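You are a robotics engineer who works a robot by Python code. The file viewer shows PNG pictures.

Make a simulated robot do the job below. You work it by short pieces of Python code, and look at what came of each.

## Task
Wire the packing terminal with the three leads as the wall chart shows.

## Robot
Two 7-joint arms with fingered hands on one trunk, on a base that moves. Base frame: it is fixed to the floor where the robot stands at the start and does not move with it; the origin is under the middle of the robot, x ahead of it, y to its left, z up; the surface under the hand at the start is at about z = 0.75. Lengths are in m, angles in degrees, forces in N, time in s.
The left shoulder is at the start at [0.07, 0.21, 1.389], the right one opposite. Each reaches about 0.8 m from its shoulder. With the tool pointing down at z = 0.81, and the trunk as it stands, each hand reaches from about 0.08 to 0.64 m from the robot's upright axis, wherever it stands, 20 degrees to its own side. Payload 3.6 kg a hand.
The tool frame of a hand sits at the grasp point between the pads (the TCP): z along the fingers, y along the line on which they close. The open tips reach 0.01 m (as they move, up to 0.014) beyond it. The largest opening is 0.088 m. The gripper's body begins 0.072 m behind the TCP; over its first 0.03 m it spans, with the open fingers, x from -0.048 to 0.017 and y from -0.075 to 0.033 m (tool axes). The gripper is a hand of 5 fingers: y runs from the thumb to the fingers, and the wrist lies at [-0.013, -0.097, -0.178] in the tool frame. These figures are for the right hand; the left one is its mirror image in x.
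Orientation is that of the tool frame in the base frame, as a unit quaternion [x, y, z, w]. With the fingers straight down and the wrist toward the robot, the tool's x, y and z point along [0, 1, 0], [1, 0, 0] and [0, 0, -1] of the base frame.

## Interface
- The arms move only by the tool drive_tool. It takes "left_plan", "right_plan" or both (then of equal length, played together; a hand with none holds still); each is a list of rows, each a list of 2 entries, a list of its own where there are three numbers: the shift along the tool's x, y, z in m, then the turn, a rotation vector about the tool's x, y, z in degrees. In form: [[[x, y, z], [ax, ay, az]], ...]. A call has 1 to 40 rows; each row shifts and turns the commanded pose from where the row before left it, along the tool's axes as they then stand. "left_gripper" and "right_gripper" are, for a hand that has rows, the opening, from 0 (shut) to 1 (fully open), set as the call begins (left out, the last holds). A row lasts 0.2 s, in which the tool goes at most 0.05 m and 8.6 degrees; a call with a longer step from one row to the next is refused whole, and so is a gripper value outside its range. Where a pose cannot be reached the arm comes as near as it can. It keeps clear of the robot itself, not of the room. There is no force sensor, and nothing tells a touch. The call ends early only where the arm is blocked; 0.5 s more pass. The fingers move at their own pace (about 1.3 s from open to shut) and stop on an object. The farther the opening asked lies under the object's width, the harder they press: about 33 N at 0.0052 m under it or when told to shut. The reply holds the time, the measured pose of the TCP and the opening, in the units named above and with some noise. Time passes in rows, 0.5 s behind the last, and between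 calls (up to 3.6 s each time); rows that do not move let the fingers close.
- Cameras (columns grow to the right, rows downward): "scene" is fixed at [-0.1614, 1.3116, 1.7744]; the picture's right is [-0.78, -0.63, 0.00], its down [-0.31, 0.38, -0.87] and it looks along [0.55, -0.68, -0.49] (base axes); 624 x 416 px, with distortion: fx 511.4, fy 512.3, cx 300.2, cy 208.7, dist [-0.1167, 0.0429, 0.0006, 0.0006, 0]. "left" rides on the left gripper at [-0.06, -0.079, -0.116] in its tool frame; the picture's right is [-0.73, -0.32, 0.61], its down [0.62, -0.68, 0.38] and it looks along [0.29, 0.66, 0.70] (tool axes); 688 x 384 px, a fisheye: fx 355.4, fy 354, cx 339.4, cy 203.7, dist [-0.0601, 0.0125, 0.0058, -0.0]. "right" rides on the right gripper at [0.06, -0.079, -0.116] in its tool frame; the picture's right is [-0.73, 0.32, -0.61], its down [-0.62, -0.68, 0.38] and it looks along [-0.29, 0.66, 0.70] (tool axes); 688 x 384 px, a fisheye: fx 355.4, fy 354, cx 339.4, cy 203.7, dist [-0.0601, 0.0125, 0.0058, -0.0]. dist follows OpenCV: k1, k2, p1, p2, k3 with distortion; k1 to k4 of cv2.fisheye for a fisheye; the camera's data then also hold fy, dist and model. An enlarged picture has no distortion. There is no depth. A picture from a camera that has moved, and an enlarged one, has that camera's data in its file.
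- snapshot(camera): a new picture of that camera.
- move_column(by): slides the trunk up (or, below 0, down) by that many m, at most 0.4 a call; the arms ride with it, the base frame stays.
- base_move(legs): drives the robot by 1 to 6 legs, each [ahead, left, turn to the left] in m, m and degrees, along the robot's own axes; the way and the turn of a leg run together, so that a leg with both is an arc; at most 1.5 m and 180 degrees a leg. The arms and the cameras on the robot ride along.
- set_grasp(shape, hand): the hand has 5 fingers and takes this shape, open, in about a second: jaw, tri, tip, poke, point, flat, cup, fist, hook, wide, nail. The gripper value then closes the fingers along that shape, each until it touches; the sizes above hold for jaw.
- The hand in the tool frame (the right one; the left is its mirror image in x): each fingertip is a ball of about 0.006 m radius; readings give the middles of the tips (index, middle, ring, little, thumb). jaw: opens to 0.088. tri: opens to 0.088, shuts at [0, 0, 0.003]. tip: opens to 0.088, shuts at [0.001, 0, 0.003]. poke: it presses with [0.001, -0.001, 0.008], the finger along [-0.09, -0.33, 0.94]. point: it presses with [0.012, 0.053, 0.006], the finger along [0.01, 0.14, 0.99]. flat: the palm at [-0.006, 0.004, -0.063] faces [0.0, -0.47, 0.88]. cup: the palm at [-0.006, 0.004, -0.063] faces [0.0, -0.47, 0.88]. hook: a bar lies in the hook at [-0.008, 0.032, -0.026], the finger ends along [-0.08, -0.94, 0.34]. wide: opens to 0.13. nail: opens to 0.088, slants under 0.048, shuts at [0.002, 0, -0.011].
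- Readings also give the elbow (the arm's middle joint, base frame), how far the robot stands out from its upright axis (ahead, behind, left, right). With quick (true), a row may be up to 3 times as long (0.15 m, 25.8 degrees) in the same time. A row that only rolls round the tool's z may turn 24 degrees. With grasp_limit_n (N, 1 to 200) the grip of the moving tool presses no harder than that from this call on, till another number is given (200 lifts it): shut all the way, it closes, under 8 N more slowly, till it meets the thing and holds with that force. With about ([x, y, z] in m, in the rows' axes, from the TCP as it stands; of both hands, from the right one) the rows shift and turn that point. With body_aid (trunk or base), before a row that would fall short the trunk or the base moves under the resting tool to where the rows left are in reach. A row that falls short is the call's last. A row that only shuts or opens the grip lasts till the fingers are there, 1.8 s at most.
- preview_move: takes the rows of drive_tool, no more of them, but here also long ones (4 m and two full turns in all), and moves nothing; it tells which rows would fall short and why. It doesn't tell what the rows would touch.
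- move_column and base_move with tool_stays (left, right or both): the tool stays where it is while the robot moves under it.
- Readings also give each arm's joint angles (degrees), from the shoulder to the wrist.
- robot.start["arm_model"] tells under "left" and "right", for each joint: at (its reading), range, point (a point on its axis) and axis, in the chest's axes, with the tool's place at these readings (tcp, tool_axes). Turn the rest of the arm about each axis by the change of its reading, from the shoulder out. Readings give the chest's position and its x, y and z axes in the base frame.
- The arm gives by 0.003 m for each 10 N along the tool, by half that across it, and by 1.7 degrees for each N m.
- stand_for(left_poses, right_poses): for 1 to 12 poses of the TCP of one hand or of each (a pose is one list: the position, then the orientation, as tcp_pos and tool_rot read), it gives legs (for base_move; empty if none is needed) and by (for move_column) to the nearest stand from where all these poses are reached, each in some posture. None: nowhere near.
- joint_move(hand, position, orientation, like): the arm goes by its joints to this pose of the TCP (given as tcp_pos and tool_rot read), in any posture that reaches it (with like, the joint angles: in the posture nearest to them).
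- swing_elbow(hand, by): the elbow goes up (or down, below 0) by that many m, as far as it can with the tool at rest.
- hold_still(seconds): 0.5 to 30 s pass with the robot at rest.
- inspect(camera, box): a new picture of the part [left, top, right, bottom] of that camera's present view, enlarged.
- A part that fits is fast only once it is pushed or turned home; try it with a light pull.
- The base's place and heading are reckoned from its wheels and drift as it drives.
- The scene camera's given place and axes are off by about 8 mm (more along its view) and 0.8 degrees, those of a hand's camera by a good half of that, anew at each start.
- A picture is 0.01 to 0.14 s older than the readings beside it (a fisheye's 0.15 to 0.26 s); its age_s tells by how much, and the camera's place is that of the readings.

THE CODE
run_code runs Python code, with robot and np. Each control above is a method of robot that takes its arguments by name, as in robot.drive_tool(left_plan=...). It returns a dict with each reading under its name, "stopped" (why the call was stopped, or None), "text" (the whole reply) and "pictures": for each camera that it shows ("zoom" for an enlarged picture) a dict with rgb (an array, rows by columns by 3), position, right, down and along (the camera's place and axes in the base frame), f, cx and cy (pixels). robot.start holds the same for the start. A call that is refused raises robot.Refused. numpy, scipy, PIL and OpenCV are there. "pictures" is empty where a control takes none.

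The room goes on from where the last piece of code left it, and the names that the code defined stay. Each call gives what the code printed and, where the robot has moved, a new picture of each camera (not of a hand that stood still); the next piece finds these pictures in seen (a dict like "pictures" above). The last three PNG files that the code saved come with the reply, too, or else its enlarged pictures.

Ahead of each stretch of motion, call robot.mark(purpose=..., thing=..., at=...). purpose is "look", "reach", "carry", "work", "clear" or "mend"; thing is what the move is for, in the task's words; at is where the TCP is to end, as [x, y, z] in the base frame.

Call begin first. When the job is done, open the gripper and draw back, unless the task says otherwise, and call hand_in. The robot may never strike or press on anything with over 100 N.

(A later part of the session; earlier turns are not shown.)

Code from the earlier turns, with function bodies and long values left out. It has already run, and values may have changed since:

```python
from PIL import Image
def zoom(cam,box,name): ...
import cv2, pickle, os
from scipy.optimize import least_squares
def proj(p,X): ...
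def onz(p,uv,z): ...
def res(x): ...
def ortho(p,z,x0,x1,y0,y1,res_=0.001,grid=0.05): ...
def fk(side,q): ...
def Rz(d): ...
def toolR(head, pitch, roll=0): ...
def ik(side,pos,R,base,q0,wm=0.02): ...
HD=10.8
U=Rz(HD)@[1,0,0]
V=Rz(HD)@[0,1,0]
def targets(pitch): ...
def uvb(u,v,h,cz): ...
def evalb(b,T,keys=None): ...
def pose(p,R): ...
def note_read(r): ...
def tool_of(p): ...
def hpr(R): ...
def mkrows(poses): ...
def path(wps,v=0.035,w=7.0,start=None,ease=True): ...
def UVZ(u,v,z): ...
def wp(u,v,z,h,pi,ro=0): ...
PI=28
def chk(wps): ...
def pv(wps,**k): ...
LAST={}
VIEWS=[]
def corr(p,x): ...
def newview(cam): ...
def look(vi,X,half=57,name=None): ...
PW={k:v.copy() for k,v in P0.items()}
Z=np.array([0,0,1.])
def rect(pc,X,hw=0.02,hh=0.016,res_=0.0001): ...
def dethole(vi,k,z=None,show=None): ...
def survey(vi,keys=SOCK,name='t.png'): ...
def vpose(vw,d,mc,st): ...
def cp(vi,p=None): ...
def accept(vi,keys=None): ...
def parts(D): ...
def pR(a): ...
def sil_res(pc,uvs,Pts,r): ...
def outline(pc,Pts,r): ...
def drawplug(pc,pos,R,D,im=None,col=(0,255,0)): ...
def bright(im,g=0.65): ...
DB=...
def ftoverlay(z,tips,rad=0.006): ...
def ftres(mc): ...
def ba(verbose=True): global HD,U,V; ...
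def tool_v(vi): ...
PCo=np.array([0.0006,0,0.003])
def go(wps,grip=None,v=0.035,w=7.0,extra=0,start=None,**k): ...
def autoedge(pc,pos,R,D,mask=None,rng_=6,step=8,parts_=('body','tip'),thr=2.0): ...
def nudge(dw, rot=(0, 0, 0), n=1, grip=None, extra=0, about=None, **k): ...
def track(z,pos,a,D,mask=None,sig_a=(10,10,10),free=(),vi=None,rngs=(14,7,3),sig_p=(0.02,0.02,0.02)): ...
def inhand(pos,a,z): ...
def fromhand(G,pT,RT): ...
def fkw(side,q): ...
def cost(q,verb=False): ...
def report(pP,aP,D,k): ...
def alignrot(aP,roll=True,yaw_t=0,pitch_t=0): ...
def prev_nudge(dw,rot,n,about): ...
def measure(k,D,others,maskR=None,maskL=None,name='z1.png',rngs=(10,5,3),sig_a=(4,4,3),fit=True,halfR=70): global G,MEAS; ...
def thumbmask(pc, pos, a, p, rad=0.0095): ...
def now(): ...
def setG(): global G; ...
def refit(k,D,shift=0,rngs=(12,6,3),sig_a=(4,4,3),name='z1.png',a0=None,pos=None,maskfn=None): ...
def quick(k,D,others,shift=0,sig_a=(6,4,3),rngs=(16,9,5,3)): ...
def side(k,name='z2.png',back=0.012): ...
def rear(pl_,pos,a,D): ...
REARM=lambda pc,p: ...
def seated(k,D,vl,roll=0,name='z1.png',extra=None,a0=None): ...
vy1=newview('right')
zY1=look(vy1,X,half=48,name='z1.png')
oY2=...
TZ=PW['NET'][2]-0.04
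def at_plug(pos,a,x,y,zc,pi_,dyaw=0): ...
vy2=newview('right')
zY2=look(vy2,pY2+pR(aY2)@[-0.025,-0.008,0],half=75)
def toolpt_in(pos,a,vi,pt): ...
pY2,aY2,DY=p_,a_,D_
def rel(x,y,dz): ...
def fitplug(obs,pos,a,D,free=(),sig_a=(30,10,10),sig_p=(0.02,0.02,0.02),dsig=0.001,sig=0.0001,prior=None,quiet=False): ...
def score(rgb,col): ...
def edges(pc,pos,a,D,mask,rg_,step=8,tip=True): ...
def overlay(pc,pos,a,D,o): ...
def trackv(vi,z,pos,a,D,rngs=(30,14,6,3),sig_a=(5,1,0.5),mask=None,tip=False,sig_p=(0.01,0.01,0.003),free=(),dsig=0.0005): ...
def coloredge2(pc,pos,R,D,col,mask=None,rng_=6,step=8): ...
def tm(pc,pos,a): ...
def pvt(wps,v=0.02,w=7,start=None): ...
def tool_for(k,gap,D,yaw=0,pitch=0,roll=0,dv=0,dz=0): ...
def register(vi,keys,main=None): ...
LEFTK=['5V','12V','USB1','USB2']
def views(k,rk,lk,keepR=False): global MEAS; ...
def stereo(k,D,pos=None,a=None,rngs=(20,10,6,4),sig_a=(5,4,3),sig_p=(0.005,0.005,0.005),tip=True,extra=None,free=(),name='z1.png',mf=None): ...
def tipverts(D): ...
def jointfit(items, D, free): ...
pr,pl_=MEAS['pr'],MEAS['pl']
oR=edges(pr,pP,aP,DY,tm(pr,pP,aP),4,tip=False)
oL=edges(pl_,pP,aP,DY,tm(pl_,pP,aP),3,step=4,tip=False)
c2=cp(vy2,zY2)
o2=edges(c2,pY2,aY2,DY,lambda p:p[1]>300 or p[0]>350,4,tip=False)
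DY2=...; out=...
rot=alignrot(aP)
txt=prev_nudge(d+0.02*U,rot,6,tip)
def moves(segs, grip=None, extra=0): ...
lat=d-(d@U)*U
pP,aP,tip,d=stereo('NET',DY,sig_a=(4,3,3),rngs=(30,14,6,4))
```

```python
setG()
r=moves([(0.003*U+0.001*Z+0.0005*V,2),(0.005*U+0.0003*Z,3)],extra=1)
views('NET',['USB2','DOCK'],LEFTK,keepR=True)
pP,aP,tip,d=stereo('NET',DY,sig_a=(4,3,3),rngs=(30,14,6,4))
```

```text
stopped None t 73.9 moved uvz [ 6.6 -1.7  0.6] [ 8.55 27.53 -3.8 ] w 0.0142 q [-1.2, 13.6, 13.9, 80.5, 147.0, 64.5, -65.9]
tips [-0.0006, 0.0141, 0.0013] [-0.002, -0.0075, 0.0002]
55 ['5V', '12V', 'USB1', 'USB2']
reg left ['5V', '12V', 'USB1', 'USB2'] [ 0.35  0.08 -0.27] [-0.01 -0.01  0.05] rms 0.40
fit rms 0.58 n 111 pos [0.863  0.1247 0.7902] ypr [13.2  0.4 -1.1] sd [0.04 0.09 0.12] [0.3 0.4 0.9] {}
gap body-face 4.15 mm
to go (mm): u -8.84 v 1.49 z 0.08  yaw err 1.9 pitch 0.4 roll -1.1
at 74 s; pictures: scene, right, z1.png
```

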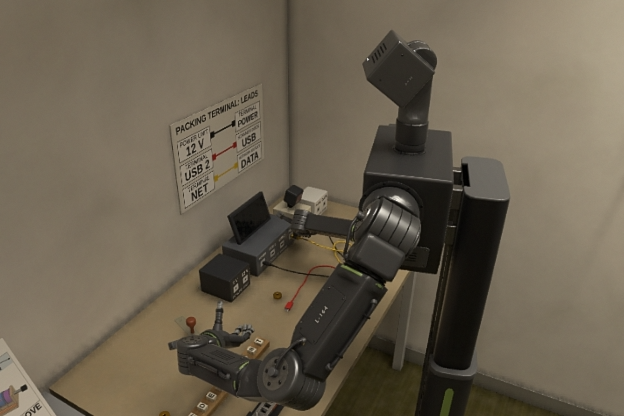

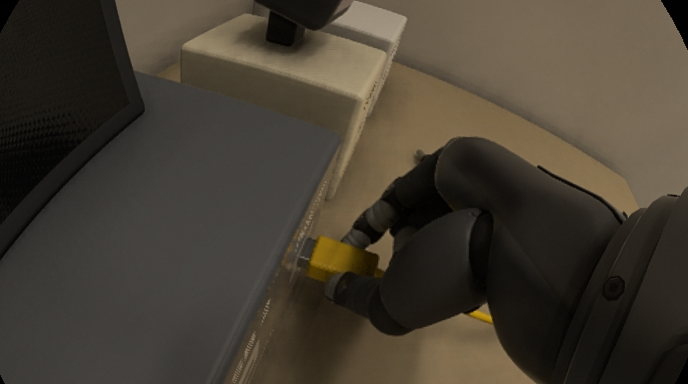

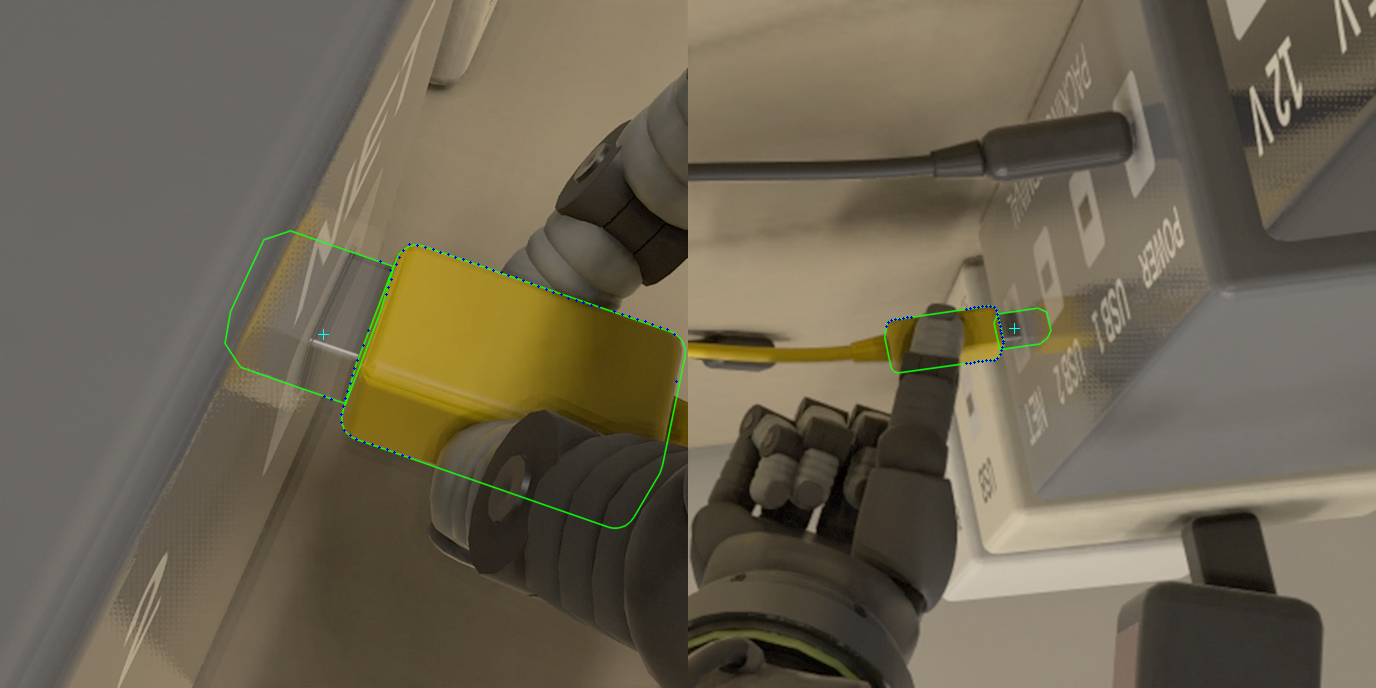

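```python
setG()
r=moves([(0.0072*U+0.0013*V,4)],extra=1)
views('NET',['USB2','DOCK'],LEFTK,keepR=True)
pP,aP,tip,d=stereo('NET',DY,pos=PW['NET']-0.0005*U,a=[HD,0,0],sig_a=(3,3,2),rngs=(30,14,6,4),tip=False); side('NET')
```

```text
stopped None t 75.1 moved uvz [5.4 3.4 0.5] [ 8.29 27.43 -3.74] w 0.0153 q [0.2, 13.7, 13.7, 78.9, 146.7, 64.4, -65.8]
tips [-0.0003, 0.0153, 0.0016] [-0.0024, -0.0056, 0.0008]
57 ['5V', '12V', 'USB1', 'USB2']
reg left ['5V', '12V', 'USB1', 'USB2'] [0.01 0.17 0.06] [ 0.03 -0.06  0.01] rms 0.57
fit rms 0.39 n 72 pos [0.8667 0.1277 0.7904] ypr [11.6 -0.4 -1.5] sd [0.07 0.13 0.15] [0.5 0.5 0.9] {}
gap body-face -0.01 mm
to go (mm): u -13.01 v -0.38 z -0.34  yaw err 0.3 pitch -0.4 roll -1.5
at 75 s; pictures: scene, right, z1.png, z2.png
```

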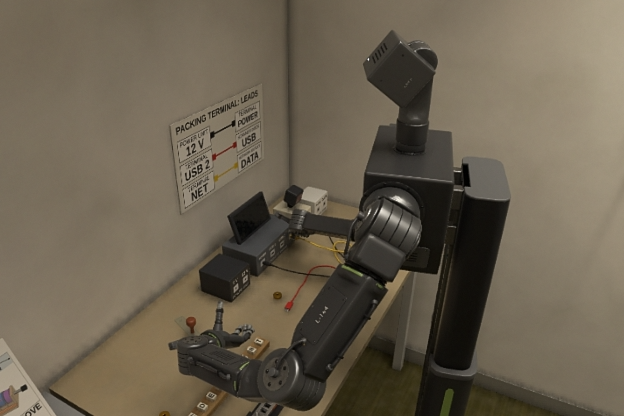

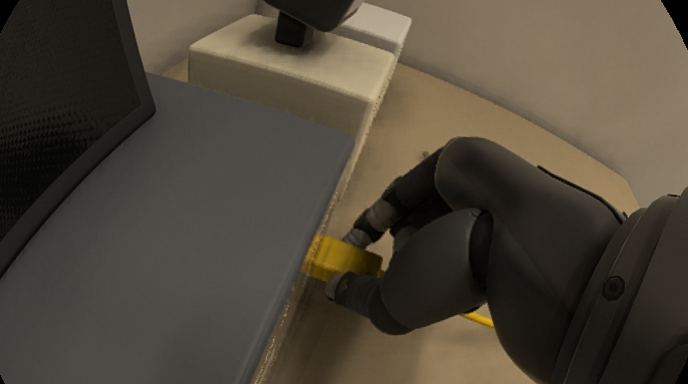

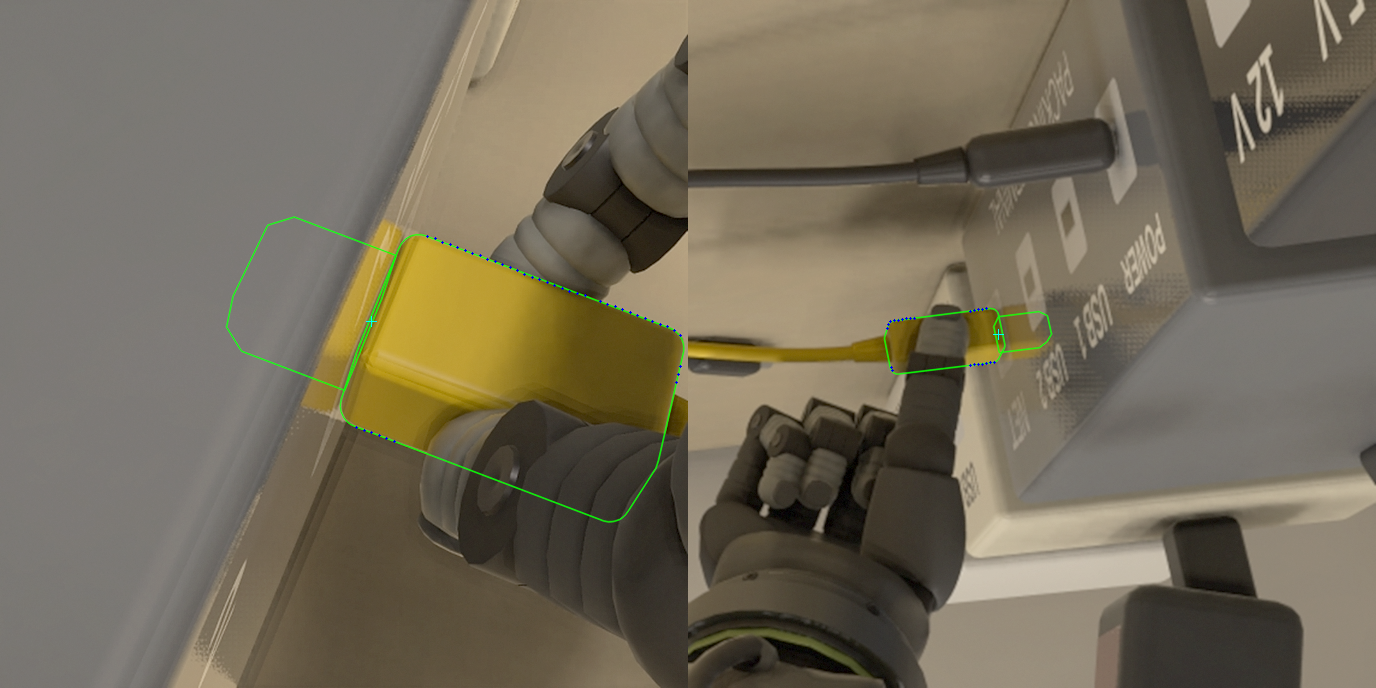

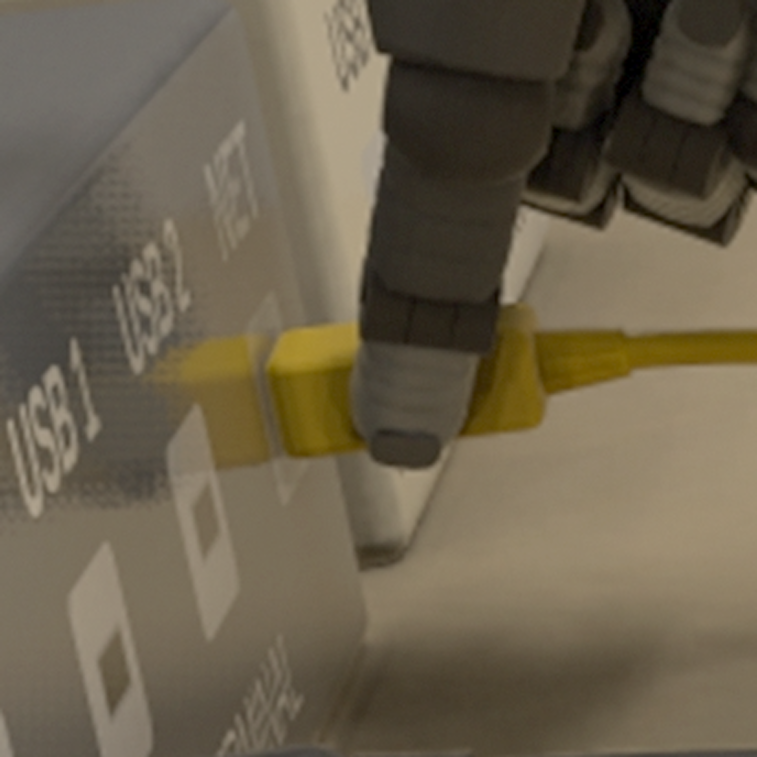

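```python
setG()
r=moves([(-0.0115*U-0.001*V-0.001*Z,3)],extra=1)
views('NET',['USB2','DOCK'],LEFTK,keepR=True)
pP,aP,tip,d=stereo('NET',DY,pos=PW['NET'],a=[HD,0,0],sig_a=(3,3,2),rngs=(30,14,6,4),tip=False); side('NET')
```

```text
stopped None t 76.2 moved uvz [-3.2 -0.1  0.3] [ 8.99 27.73 -3.78] w 0.0153 q [-1.6, 13.5, 13.9, 80.9, 146.9, 64.0, -65.9]
tips [-0.0008, 0.0153, 0.0022] [0.0012, -0.007, 0.0011]
59 ['5V', '12V', 'USB1', 'USB2']
reg left ['5V', '12V', 'USB1', 'USB2'] [ 0.24 -0.4  -0.33] [ 0.07 -0.04  0.01] rms 0.45
fit rms 0.47 n 80 pos [0.8666 0.1271 0.7905] ypr [10.5 -0.6 -1. ] sd [0.06 0.13 0.16] [0.5 0.5 0.9] {}
gap body-face 0.22 mm
to go (mm): u -12.78 v 0.38 z -0.48  yaw err -0.8 pitch -0.6 roll -1.0
at 76 s; pictures: scene, right, z1.png, z2.png
```

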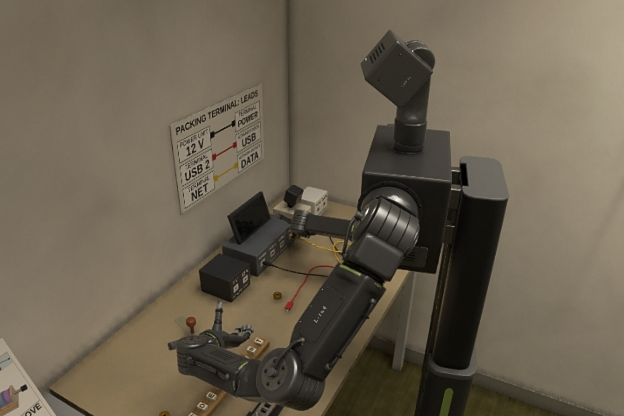

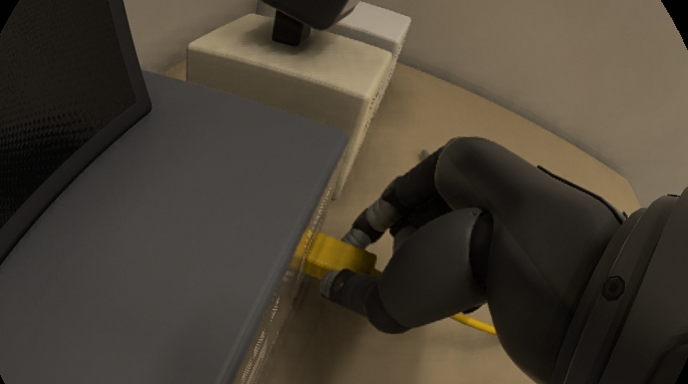

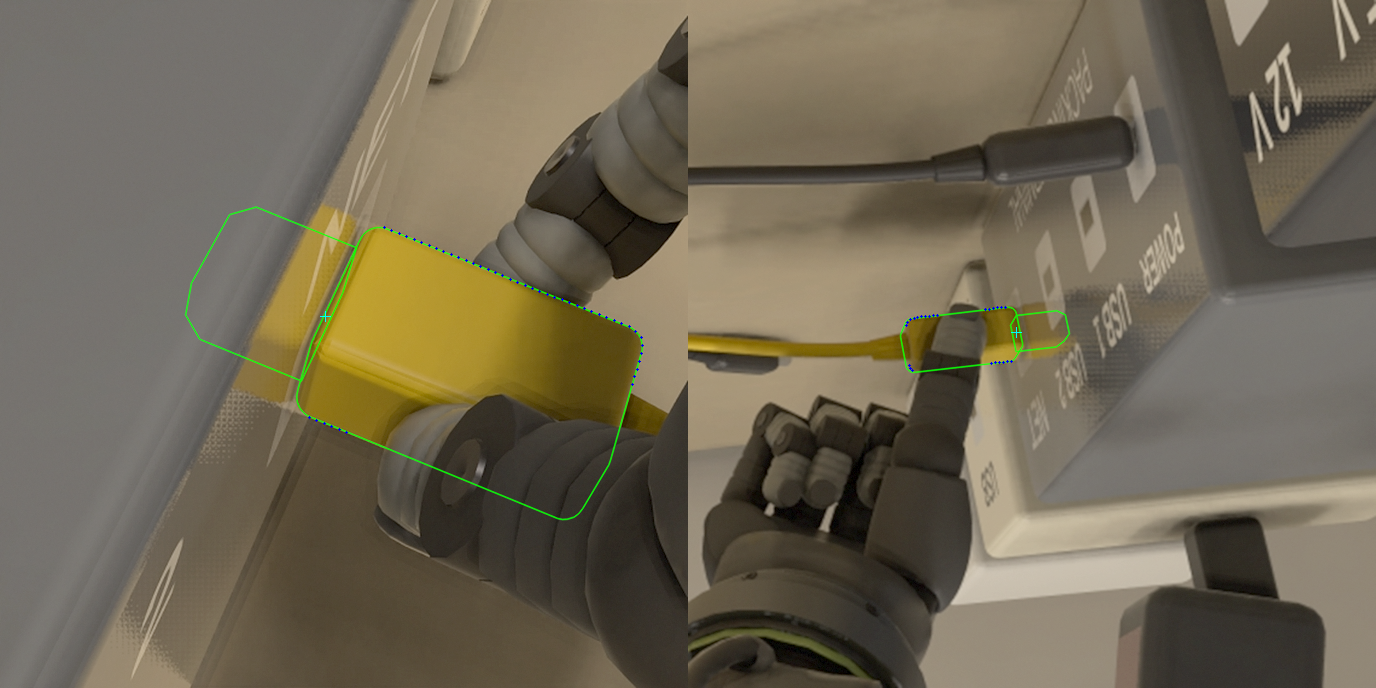

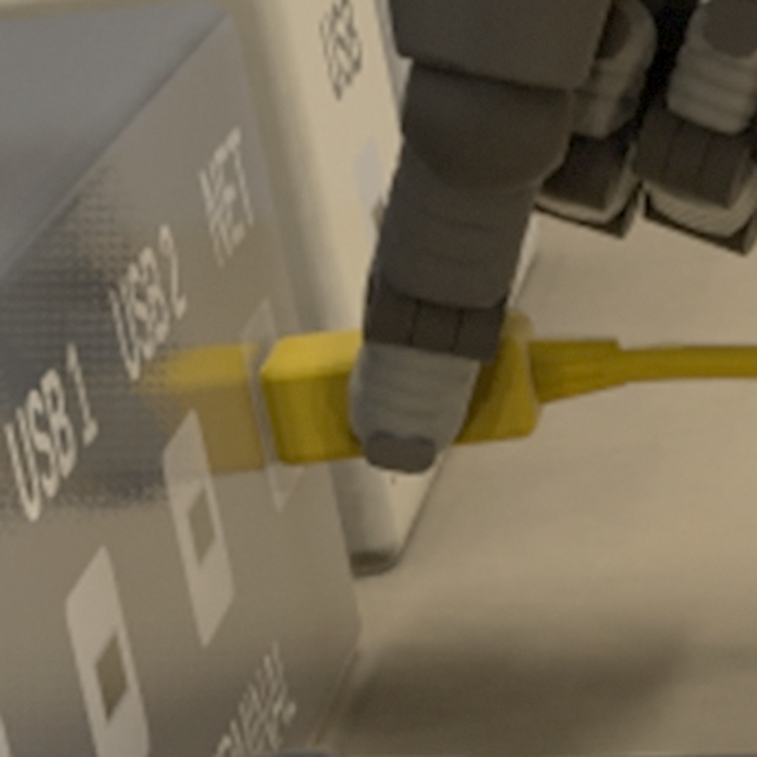

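```python
c48=cp(48); tipB=onz(c48,(394,113),TZ+0.006); tailB=onz(c48,(428,154),TZ+0.006)
hB=np.degrees(np.arctan2(*(tipB-tailB)[[1,0]])); print(tipB,tailB,hB)
pB2=tipB-Rz(hB)@[0.0094,0,0]; aB2=np.array([hB,0,0])
robot.mark(purpose='clear',thing='yellow lead plug in terminal NET',at=[float(a) for a in UVZ(0.835,-0.046,0.83)])
r=robot.drive_tool(right_plan=[[[0,0,0],[0,0,0]]],right_gripper=0.42); LAST['r']=r
wUp=[wp(0.842,-0.046,0.82,8,27.5,-3),wp(0.815,-0.085,0.838,0,27,0)]
wH=at_plug(pB2,aB2,-0.03,0,0.04,PI)
print(pvt(wUp+[wH,at_plug(pB2,aB2,-0.018,0,0.01,PI)]))
print(pvt(wUp+[wH,at_plug(pB2,aB2,-0.018,0,0.01,PI),wp(0.79,-0.1,0.86,0,PI),wp(0.78,0.15,0.85,HD,PI),wp(0.82,0.25,0.793,HD,PI),wp(0.87,0.25,0.793,HD,PI)],0.04,8))
r=go(wUp,v=0.02)
vb1=newview('right'); VIEWS[vb1]['s']=2; survey(vb1,['USB2','DOCK','PHONE','DATA'],'t3.png'); register(vb1,['USB2','DOCK','PHONE','DATA']); os.remove('t3.png')
vl=newview('left'); survey(vl,LEFTK,'t3.png'); register(vl,LEFTK); os.remove('t3.png'); vlb=vl
z=look(vl,[0.72,0.1,0.77],half=75); Image.fromarray(bright(z['rgb'])[::-1,::-1]).save('z3.png')
Image.fromarray(ortho(cp(vb1),0.753,0.55,0.95,-0.2,0.25,0.0007)).save('z2.png')
```

```text
[ 0.8494 -0.0428  0.7562] [ 0.8086 -0.0172  0.7562] -32.061317479363304
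(13, 'every row is in reach')
(23, "right hand would fall short: row 20, 21 (row 20: the arm would meet the robot's body; short by 0.019 m and 0.0 degrees; another posture of the arm reaches the last pose; with body_aid the robot looks for a place from which the rows are in reach)")
stopped None t 80.3 tcp [0.8176 0.0735 0.8388] [ 0.24 26.89  0.01] read [0.8175, 0.0741, 0.837] w 0.0374 q [-5.8, 12.3, 25.5, 93.9, 153.9, 72.8, -74.2] chest 1.299
tips [0.0001, 0.0248, 0.0036] [0.0001, -0.0253, 0.0014]
60 ['DOCK', 'PHONE', 'DATA']
reg right ['DOCK', 'PHONE', 'DATA'] [-0.51  0.95 -0.24] [-0.06 -0.07 -0.03] rms 0.27
61 ['5V', '12V', 'USB1', 'USB2']
reg left ['5V', '12V', 'USB1', 'USB2'] [ 0.18 -0.29 -0.2 ] [ 0.1  -0.05  0.  ] rms 0.32
at 80 s; pictures: scene, right, z3.png, z2.png
```

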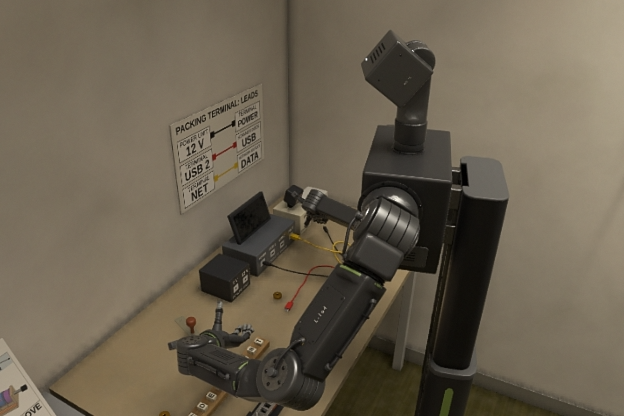

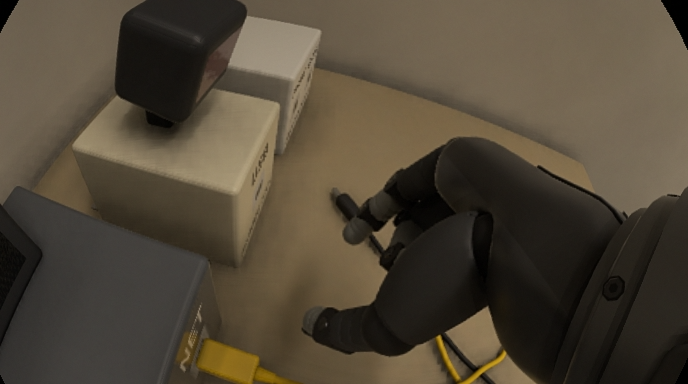

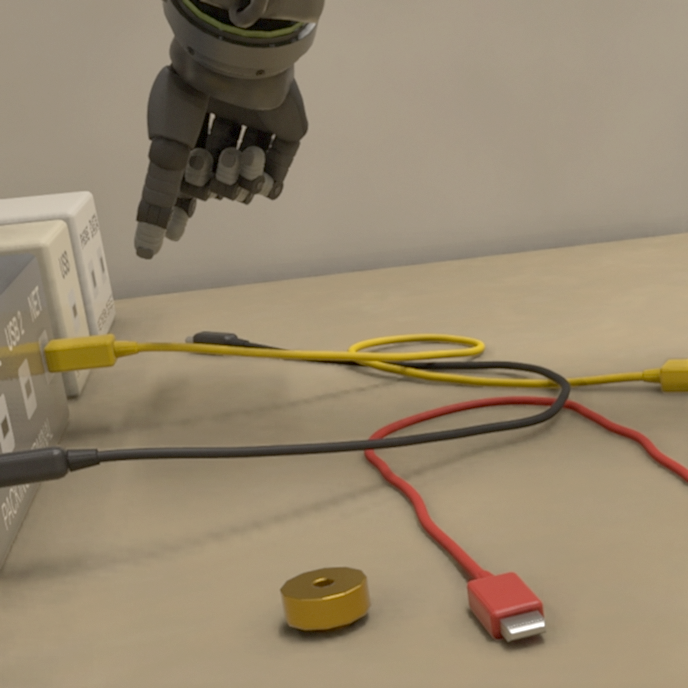

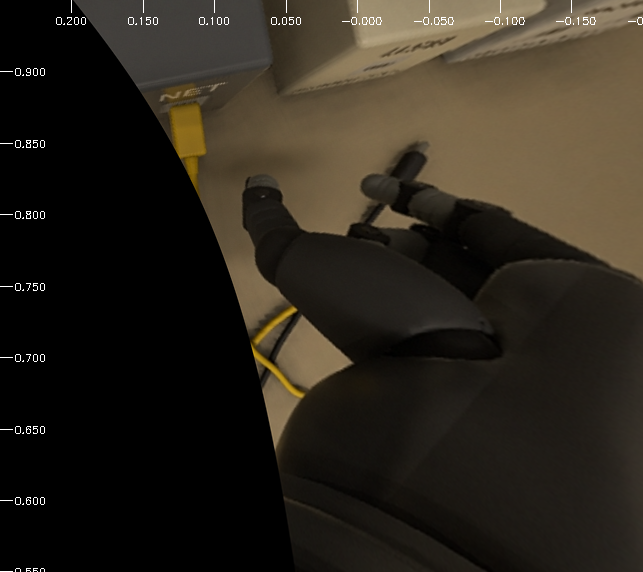

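```python
seated('NET',DY,vlb,0,name='z0.png'); os.remove('z0.png')
z=look(vlb,[0.68,0.06,0.765],half=25); Image.fromarray(cv2.resize(bright(z['rgb'])[172:516,100:600],None,fx=2,fy=2,interpolation=cv2.INTER_CUBIC)[::-1,::-1]).save('z1.png'); zLl=z
zs=zoom('scene',[290,215,370,290],'z2.png'); Image.fromarray(bright(zs['rgb'])).save('z2.png')
zq=zoom('right',[420,290,540,384],'z3.png')
```

```text
fit rms 0.43 n 75 pos [0.8668 0.1274 0.7901] ypr [11.1 -1.4 -0.5] sd [0.15 0.2  0.1 ] [0.6 0.3 0.5] {}
fit rms 0.46 n 77 pos [0.8669 0.1274 0.7901] ypr [11.1 -1.5 -0.5] sd [0.15 0.2  0.11] [0.6 0.4 0.5] {}
NET gap -0.16 mm dz -0.09
at 80 s; pictures: z1.png, z2.png, z3.png
```

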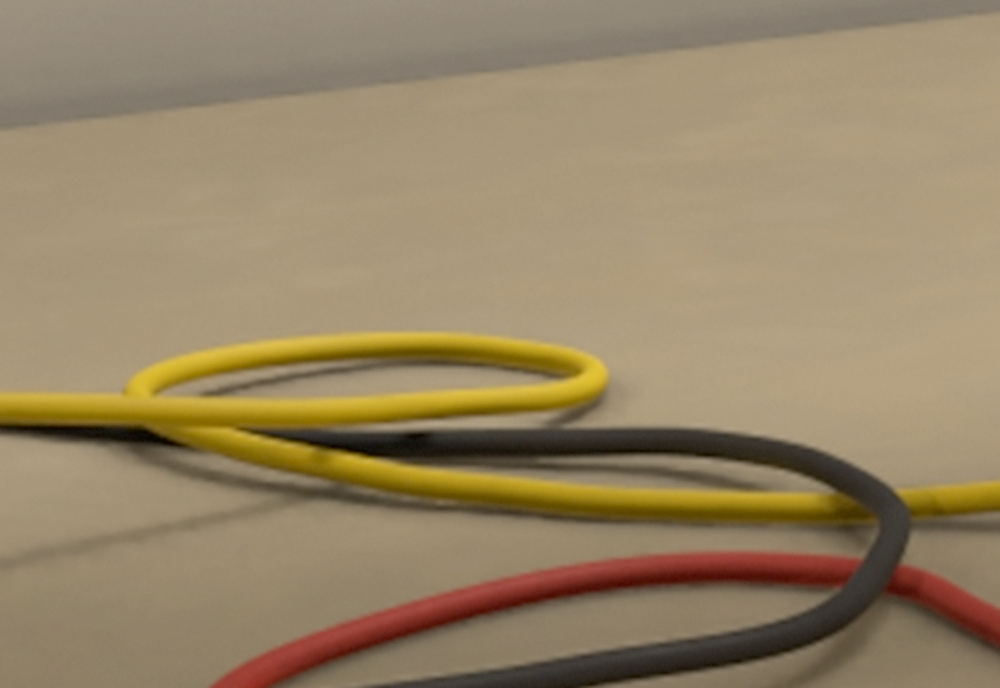

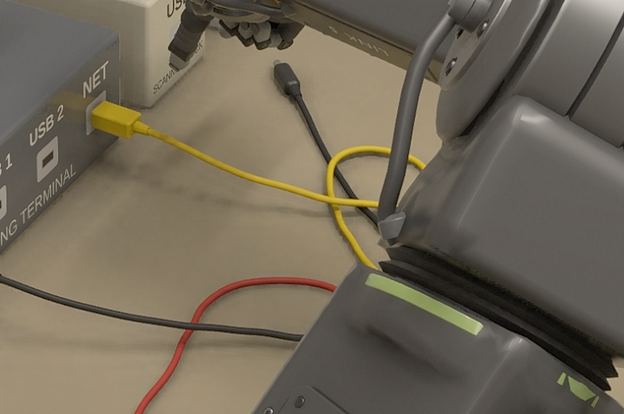

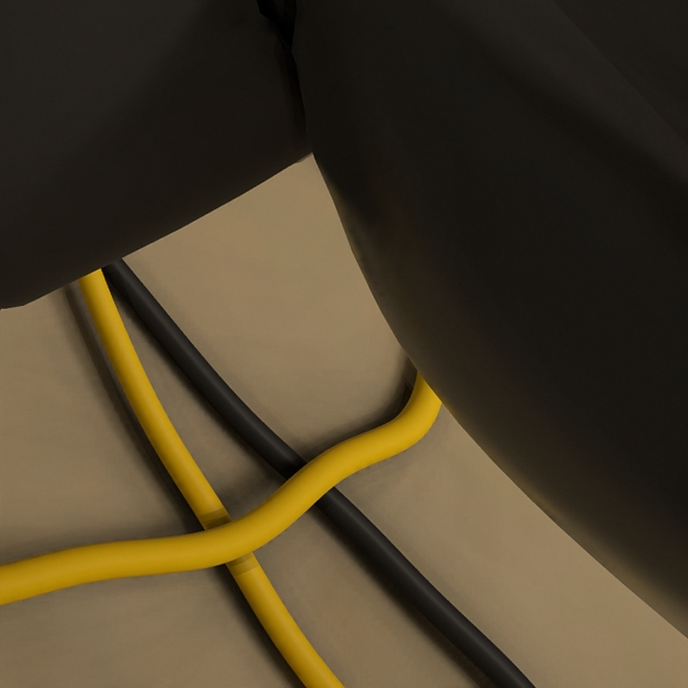

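```python
tipB=onz(cp(vb1),(334,190),TZ+0.006); print(tipB)
robot.mark(purpose='reach',thing='black lead, second plug',at=[float(a) for a in at_plug(pB2,aB2,-0.018,0,0.01,PI)[:3]])
wH=at_plug(pB2,aB2,-0.028,0,0.035,PI)
r=go([wH],grip=0.36,v=0.025,extra=1)
vb2=newview('right'); VIEWS[vb2]['s']=2; survey(vb2,['DOCK','PHONE','DATA'],'t3.png'); register(vb2,['DOCK','PHONE','DATA']); os.remove('t3.png')
zb2_=look(vb2,pB2+pR(aB2)@[-0.01,0,0],half=60)
Image.fromarray(bright(drawplug(cp(vb2,zb2_),pB2,pR(aB2),DB))).save('z1.png')
wG=at_plug(pB2,aB2,-0.018,0,0.01,PI)
sweep=[[0.79,-0.085,0.80,-32,PI,0],[0.71,-0.13,0.815,-30,PI,0],[0.625,-0.115,0.84,-25,PI,0]]
over=[[0.60,-0.03,0.92,-5,PI,0],[0.66,0.17,0.93,15,PI,10],wp(0.77,0.24,0.85,15,PI,15)]
for ro in (0,12,20):
    print(ro,pvt([wG]+sweep+over+[wp(0.82,0.25,0.793,HD,PI,ro),wp(0.87,0.255,0.793,HD,PI,ro)],0.045,8.4))
```

```text
[ 0.8487 -0.0437  0.7562]
stopped None t 82.0 tcp [ 0.8134 -0.0232  0.787 ] [-32.4   28.11  -0.07] read [0.8153, -0.0228, 0.7879] w 0.0325 q [12.2, 13.5, 40.9, 62.1, 136.2, 71.1, -53.2] chest 1.2995
tips [-0.0001, 0.0222, 0.0024] [0.0001, -0.0232, 0.0019]
62 ['DOCK', 'PHONE']
reg right ['DOCK', 'PHONE'] [-2.34 -0.07 -1.15] [-0.01 -0.09  0.06] rms 0.61
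0 (24, 'right hand would fall short: row 16, 17, 18, 19, 20, 21, 22, 23 (row 16: joint 2, 3 at its end (1 is at the shoulder); short by 0.041 m and 1.0 degrees; another posture of the arm reaches the last pose; with body_aid the robot looks for a place from which the rows are in reach)')
12 (24, 'right hand would fall short: row 16, 17, 18, 19, 20, 21, 22 (row 16: joint 2, 3 at its end (1 is at the shoulder); short by 0.032 m and 1.0 degrees; another posture of the arm reaches the last pose; with body_aid the robot looks for a place from which the rows are in reach)')
20 (24, 'right hand would fall short: row 16, 17, 18, 19, 20, 21 (row 16: joint 2, 3 at its end (1 is at the shoulder); short by 0.032 m and 1.0 degrees; another posture of the arm reaches the last pose; with body_aid the robot looks for a place from which the rows are in reach)')
at 82 s; pictures: scene, right, z1.png
```

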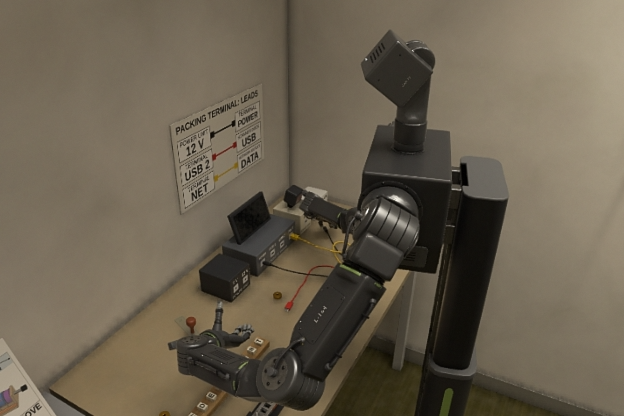

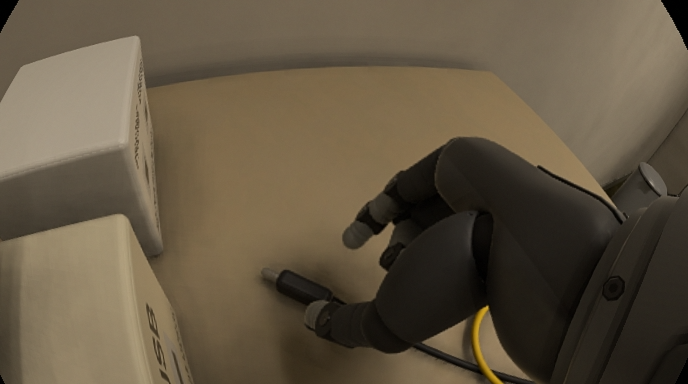

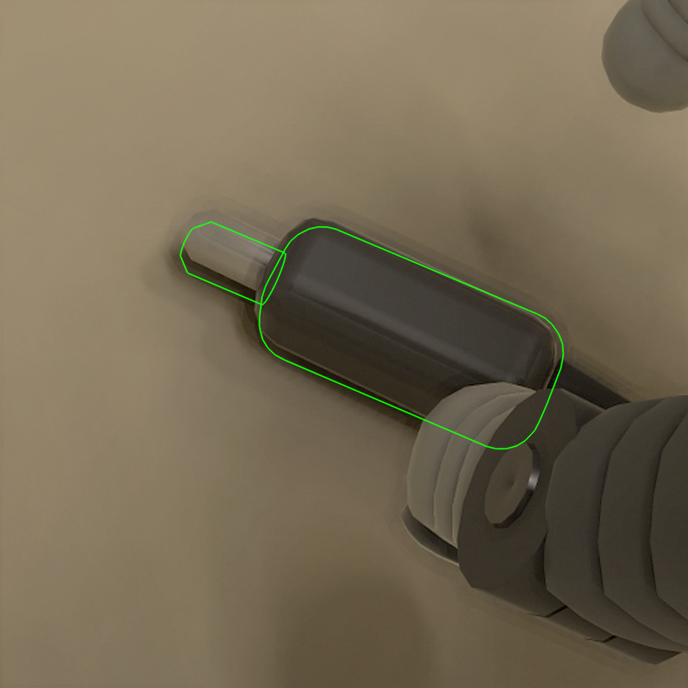

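```python
pB2,aB2,im,_=trackv(vb2,zb2_,pB2,aB2,DB,rngs=(14,7,3),sig_a=(5,1.5,1),mask=tm(cp(vb2,zb2_),pB2,aB2),tip=True,sig_p=(0.005,0.005,0.001))
print('pinch in plug frame',toolpt_in(pB2,aB2,vb2,PCo))
wG=at_plug(pB2,aB2,-0.0175,0,0.0112,PI)
r=go([wG],v=0.012,start=tool_v(vb2),extra=1)
vb3=newview('right'); VIEWS[vb3]['s']=2; VIEWS[vb3]['d']=VIEWS[vb2]['d'].copy()
z=look(vb3,pB2+pR(aB2)@[-0.01,0,0],half=65)
p_,a_,im,_=trackv(vb3,z,pB2,aB2,DB,rngs=(20,10,5,3),sig_a=(3,1.5,1),mask=tm(cp(vb3,z),pB2,aB2),tip=True,sig_p=(0.005,0.005,0.005))
print('pinch in plug frame',toolpt_in(p_,a_,vb3,PCo))
vl=newview('left'); VIEWS[vl]['d']=VIEWS[vlb]['d'].copy(); zl=look(vl,pB2+pR(aB2)@[-0.018,0,0],half=25)
Image.fromarray(np.hstack([im,cv2.resize(bright(zl['rgb'])[172:516,172:516],None,fx=2,fy=2,interpolation=cv2.INTER_CUBIC)[::-1,::-1]])).save('z1.png')
```

```text
fit rms 0.74 n 103 pos [ 0.8413 -0.0396  0.7549] ypr [-34.   -2.4  -3.1] sd [0.06 0.15 0.31] [0.4 0.7 0.8] {}
pinch in plug frame [-0.0281 -0.0003  0.0301]
stopped None t 83.2 tcp [ 0.8235 -0.0266  0.7657] [-33.78  27.72  -0.13] read [0.8236, -0.0271, 0.7646] w 0.0325 q [17.3, 16.2, 42.0, 49.2, 132.1, 66.3, -47.6] chest 1.2999
tips [-0.0001, 0.0222, 0.0024] [0.0001, -0.0232, 0.0019]
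fit rms 0.71 n 130 pos [ 0.8428 -0.038   0.7566] ypr [-33.7  -2.4  -6.4] sd [0.06 0.1  0.21] [0.3 0.5 0.7] {}
pinch in plug frame [-0.0181  0.0004  0.007 ]
at 83 s; pictures: scene, right, z1.png
```

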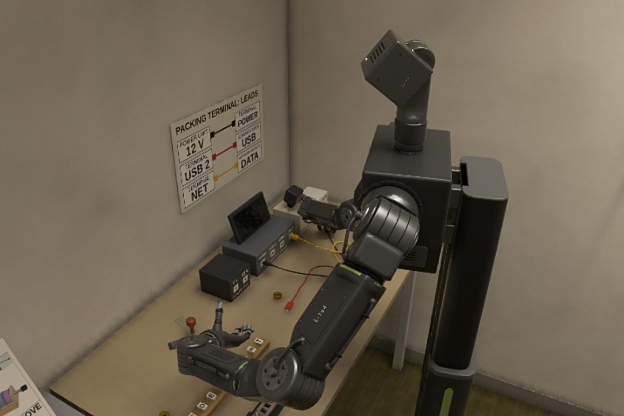

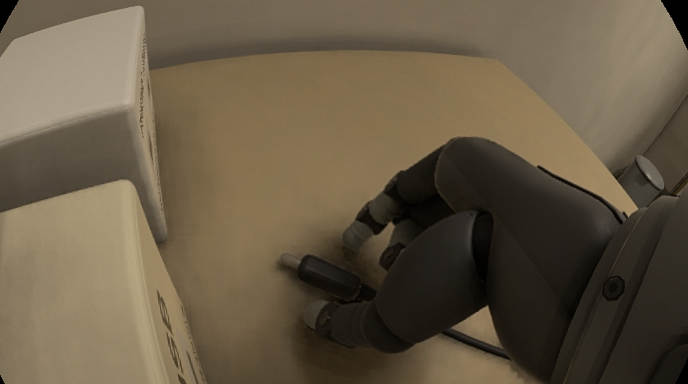

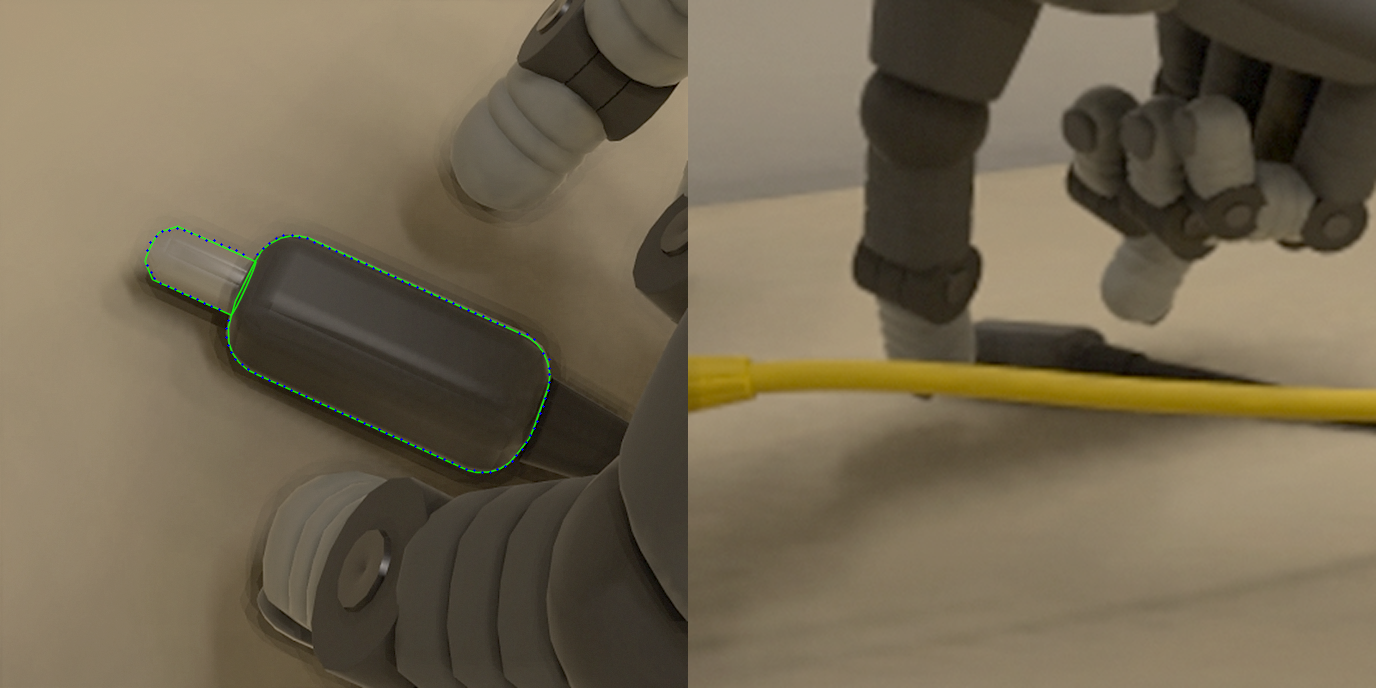

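```python
r=moves([([0,0,-0.0038],1)])
r=robot.drive_tool(right_plan=[[[0,0,0],[0,0,0]]]*4,right_gripper=0.0); LAST['r']=r
print(r['right_tcp_pos'],r['right_width'],r['right_fingertips'][0],r['right_fingertips'][4])
vb4=newview('right'); VIEWS[vb4]['s']=2; VIEWS[vb4]['d']=VIEWS[vb2]['d'].copy()
z=look(vb4,p_+pR(a_)@[-0.01,0,0],half=65); zb4=z
p4_,a4_,im,_=trackv(vb4,z,p_,[a_[0],0,0],DB,rngs=(30,14,6,3),sig_a=(5,3,2),mask=tm(cp(vb4,z),p_,a_),tip=True,sig_p=(0.005,0.005,0.001))
print('pinch in plug frame',toolpt_in(p4_,a4_,vb4,PCo))
Image.fromarray(im).save('z1.png')
```

```text
stopped None t 84.0 moved uvz [ 0.5 -0.3 -3.8] [-33.77  27.84   0.04] w 0.0328 q [17.8, 16.5, 41.8, 47.6, 131.8, 65.6, -46.6]
tips [-0.0001, 0.0222, 0.0024] [0.0016, -0.0228, 0.0022]
[0.8235, -0.0268, 0.7588] 0.007 [0.0017, 0.0097, 0.003] [0.0001, -0.0095, 0.0025]
fit rms 0.77 n 93 pos [ 0.843  -0.039   0.7558] ypr [-35.    0.   -4.5] sd [0.07 0.17 0.29] [0.6 0.9 1.2] {}
pinch in plug frame [-0.0178  0.0008  0.002 ]
at 86 s; pictures: scene, right, z1.png
```

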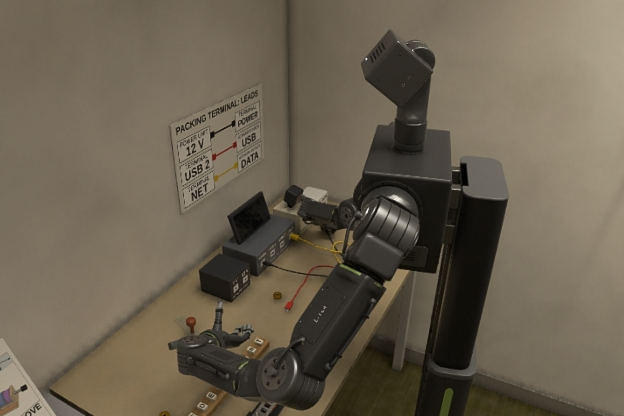

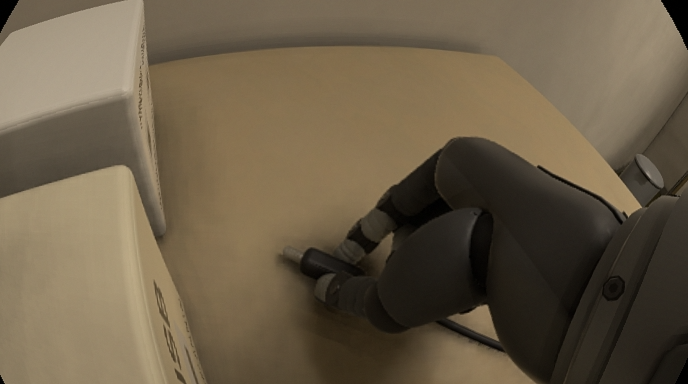

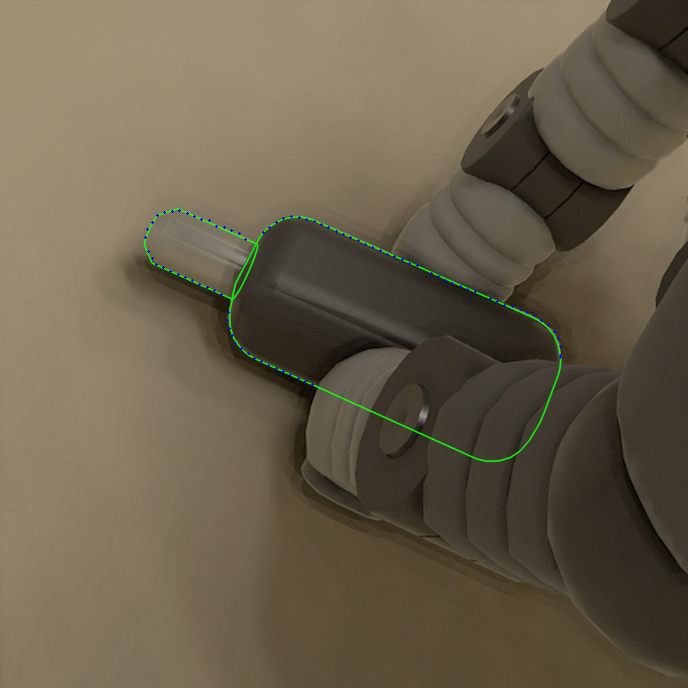

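```python
tv=tool_v(vb4); G=(tv[1].T@(p4_-tv[0]),tv[1].T@pR([a4_[0],a4_[1],0]))
p,R=now(); lift=[[p[0]-0.003,p[1],p[2]+0.018,-33.8,PI,0]]
sweep=[[0.785,-0.085,0.80,-32,PI,0],[0.71,-0.125,0.815,-30,PI,0],[0.635,-0.115,0.84,-25,PI,0]]
cands={'a':[[0.66,-0.06,0.92,-15,PI,0],[0.73,0.08,0.93,5,PI,0],[0.755,0.26,0.89,15,PI,5]],
'b':[[0.66,-0.06,0.90,-5,PI,0],[0.72,0.08,0.91,15,35,0],[0.755,0.26,0.88,20,35,5]],
'c':[[0.66,-0.06,0.92,-20,PI,-5],[0.74,0.08,0.92,0,PI,-5],[0.77,0.26,0.88,15,PI,0]]}
for k,o in cands.items():
    for ro in (0,10,20):
        n,t=pvt(lift+sweep+o+[wp(0.82,0.25,0.793,HD,PI,ro),wp(0.87,0.255,0.793,HD,PI,ro)],0.04,8.4); print(k,ro,n,t[:170])
```

```text
a 0 25 right hand would fall short: row 23 (row 23: the arm would meet the robot's body; short by 0.007 m and 0.0 degrees; another posture of the arm reaches the last pose; with
a 10 25 every row is in reach
a 20 25 every row is in reach
b 0 24 right hand would fall short: row 17, 18, 19, 20, 21, 22, 23 (row 17: joint 2, 3 at its end (1 is at the shoulder); short by 0.014 m and 0.0 degrees; another posture of th
b 10 24 right hand would fall short: row 17, 18, 19, 20, 21, 22, 23 (row 17: joint 2, 3 at its end (1 is at the shoulder); short by 0.016 m and 0.0 degrees; another posture of th
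b 20 24 right hand would fall short: row 17, 18, 19, 20, 21, 22, 23 (row 17: joint 2, 3 at its end (1 is at the shoulder); short by 0.018 m and 1.0 degrees; another posture of th
c 0 25 right hand would fall short: row 23 (row 23: the arm would meet the robot's body; short by 0.006 m and 0.0 degrees; another posture of the arm reaches the last pose; with
c 10 25 every row is in reach
c 20 25 every row is in reach
at 86 s; pictures: scene
```

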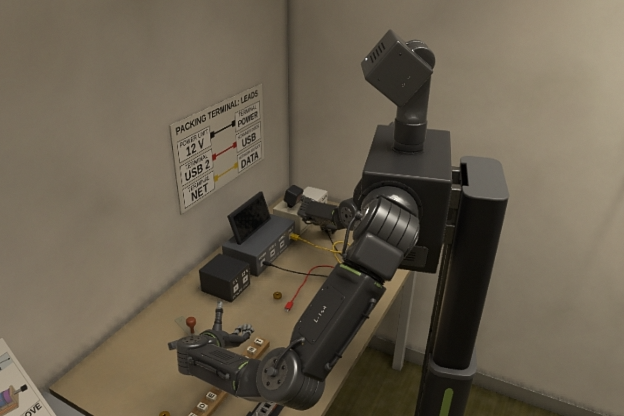

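```python
robot.mark(purpose='carry',thing='black lead, second plug to power unit 12 V',at=[float(a) for a in PW['12V']-0.019*U])
r=go(lift+sweep,v=0.02)
def overview(name='z3.png',X=[0.68,0.08,0.78],half=80):
    vl=newview('left'); VIEWS[vl]['d']=VIEWS[vlb]['d'].copy(); z=look(vl,X,half=half); Image.fromarray(bright(z['rgb'])[::-1,::-1]).save(name); return vl
overview()
zs=zoom('scene',[270,215,370,300],'z2.png'); Image.fromarray(bright(zs['rgb'])).save('z2.png')
```

```text
stopped None t 90.0 tcp [ 0.6338 -0.1135  0.8396] [-25.15  28.09   0.01] read [0.6344, -0.1135, 0.8393] w 0.008 q [-14.4, -0.3, 62.9, 100.9, 157.3, 64.7, -83.7] chest 1.2999
tips [0.0017, 0.0097, 0.003] [0.0018, -0.0104, 0.0024]
at 90 s; pictures: scene, right, z3.png, z2.png
```

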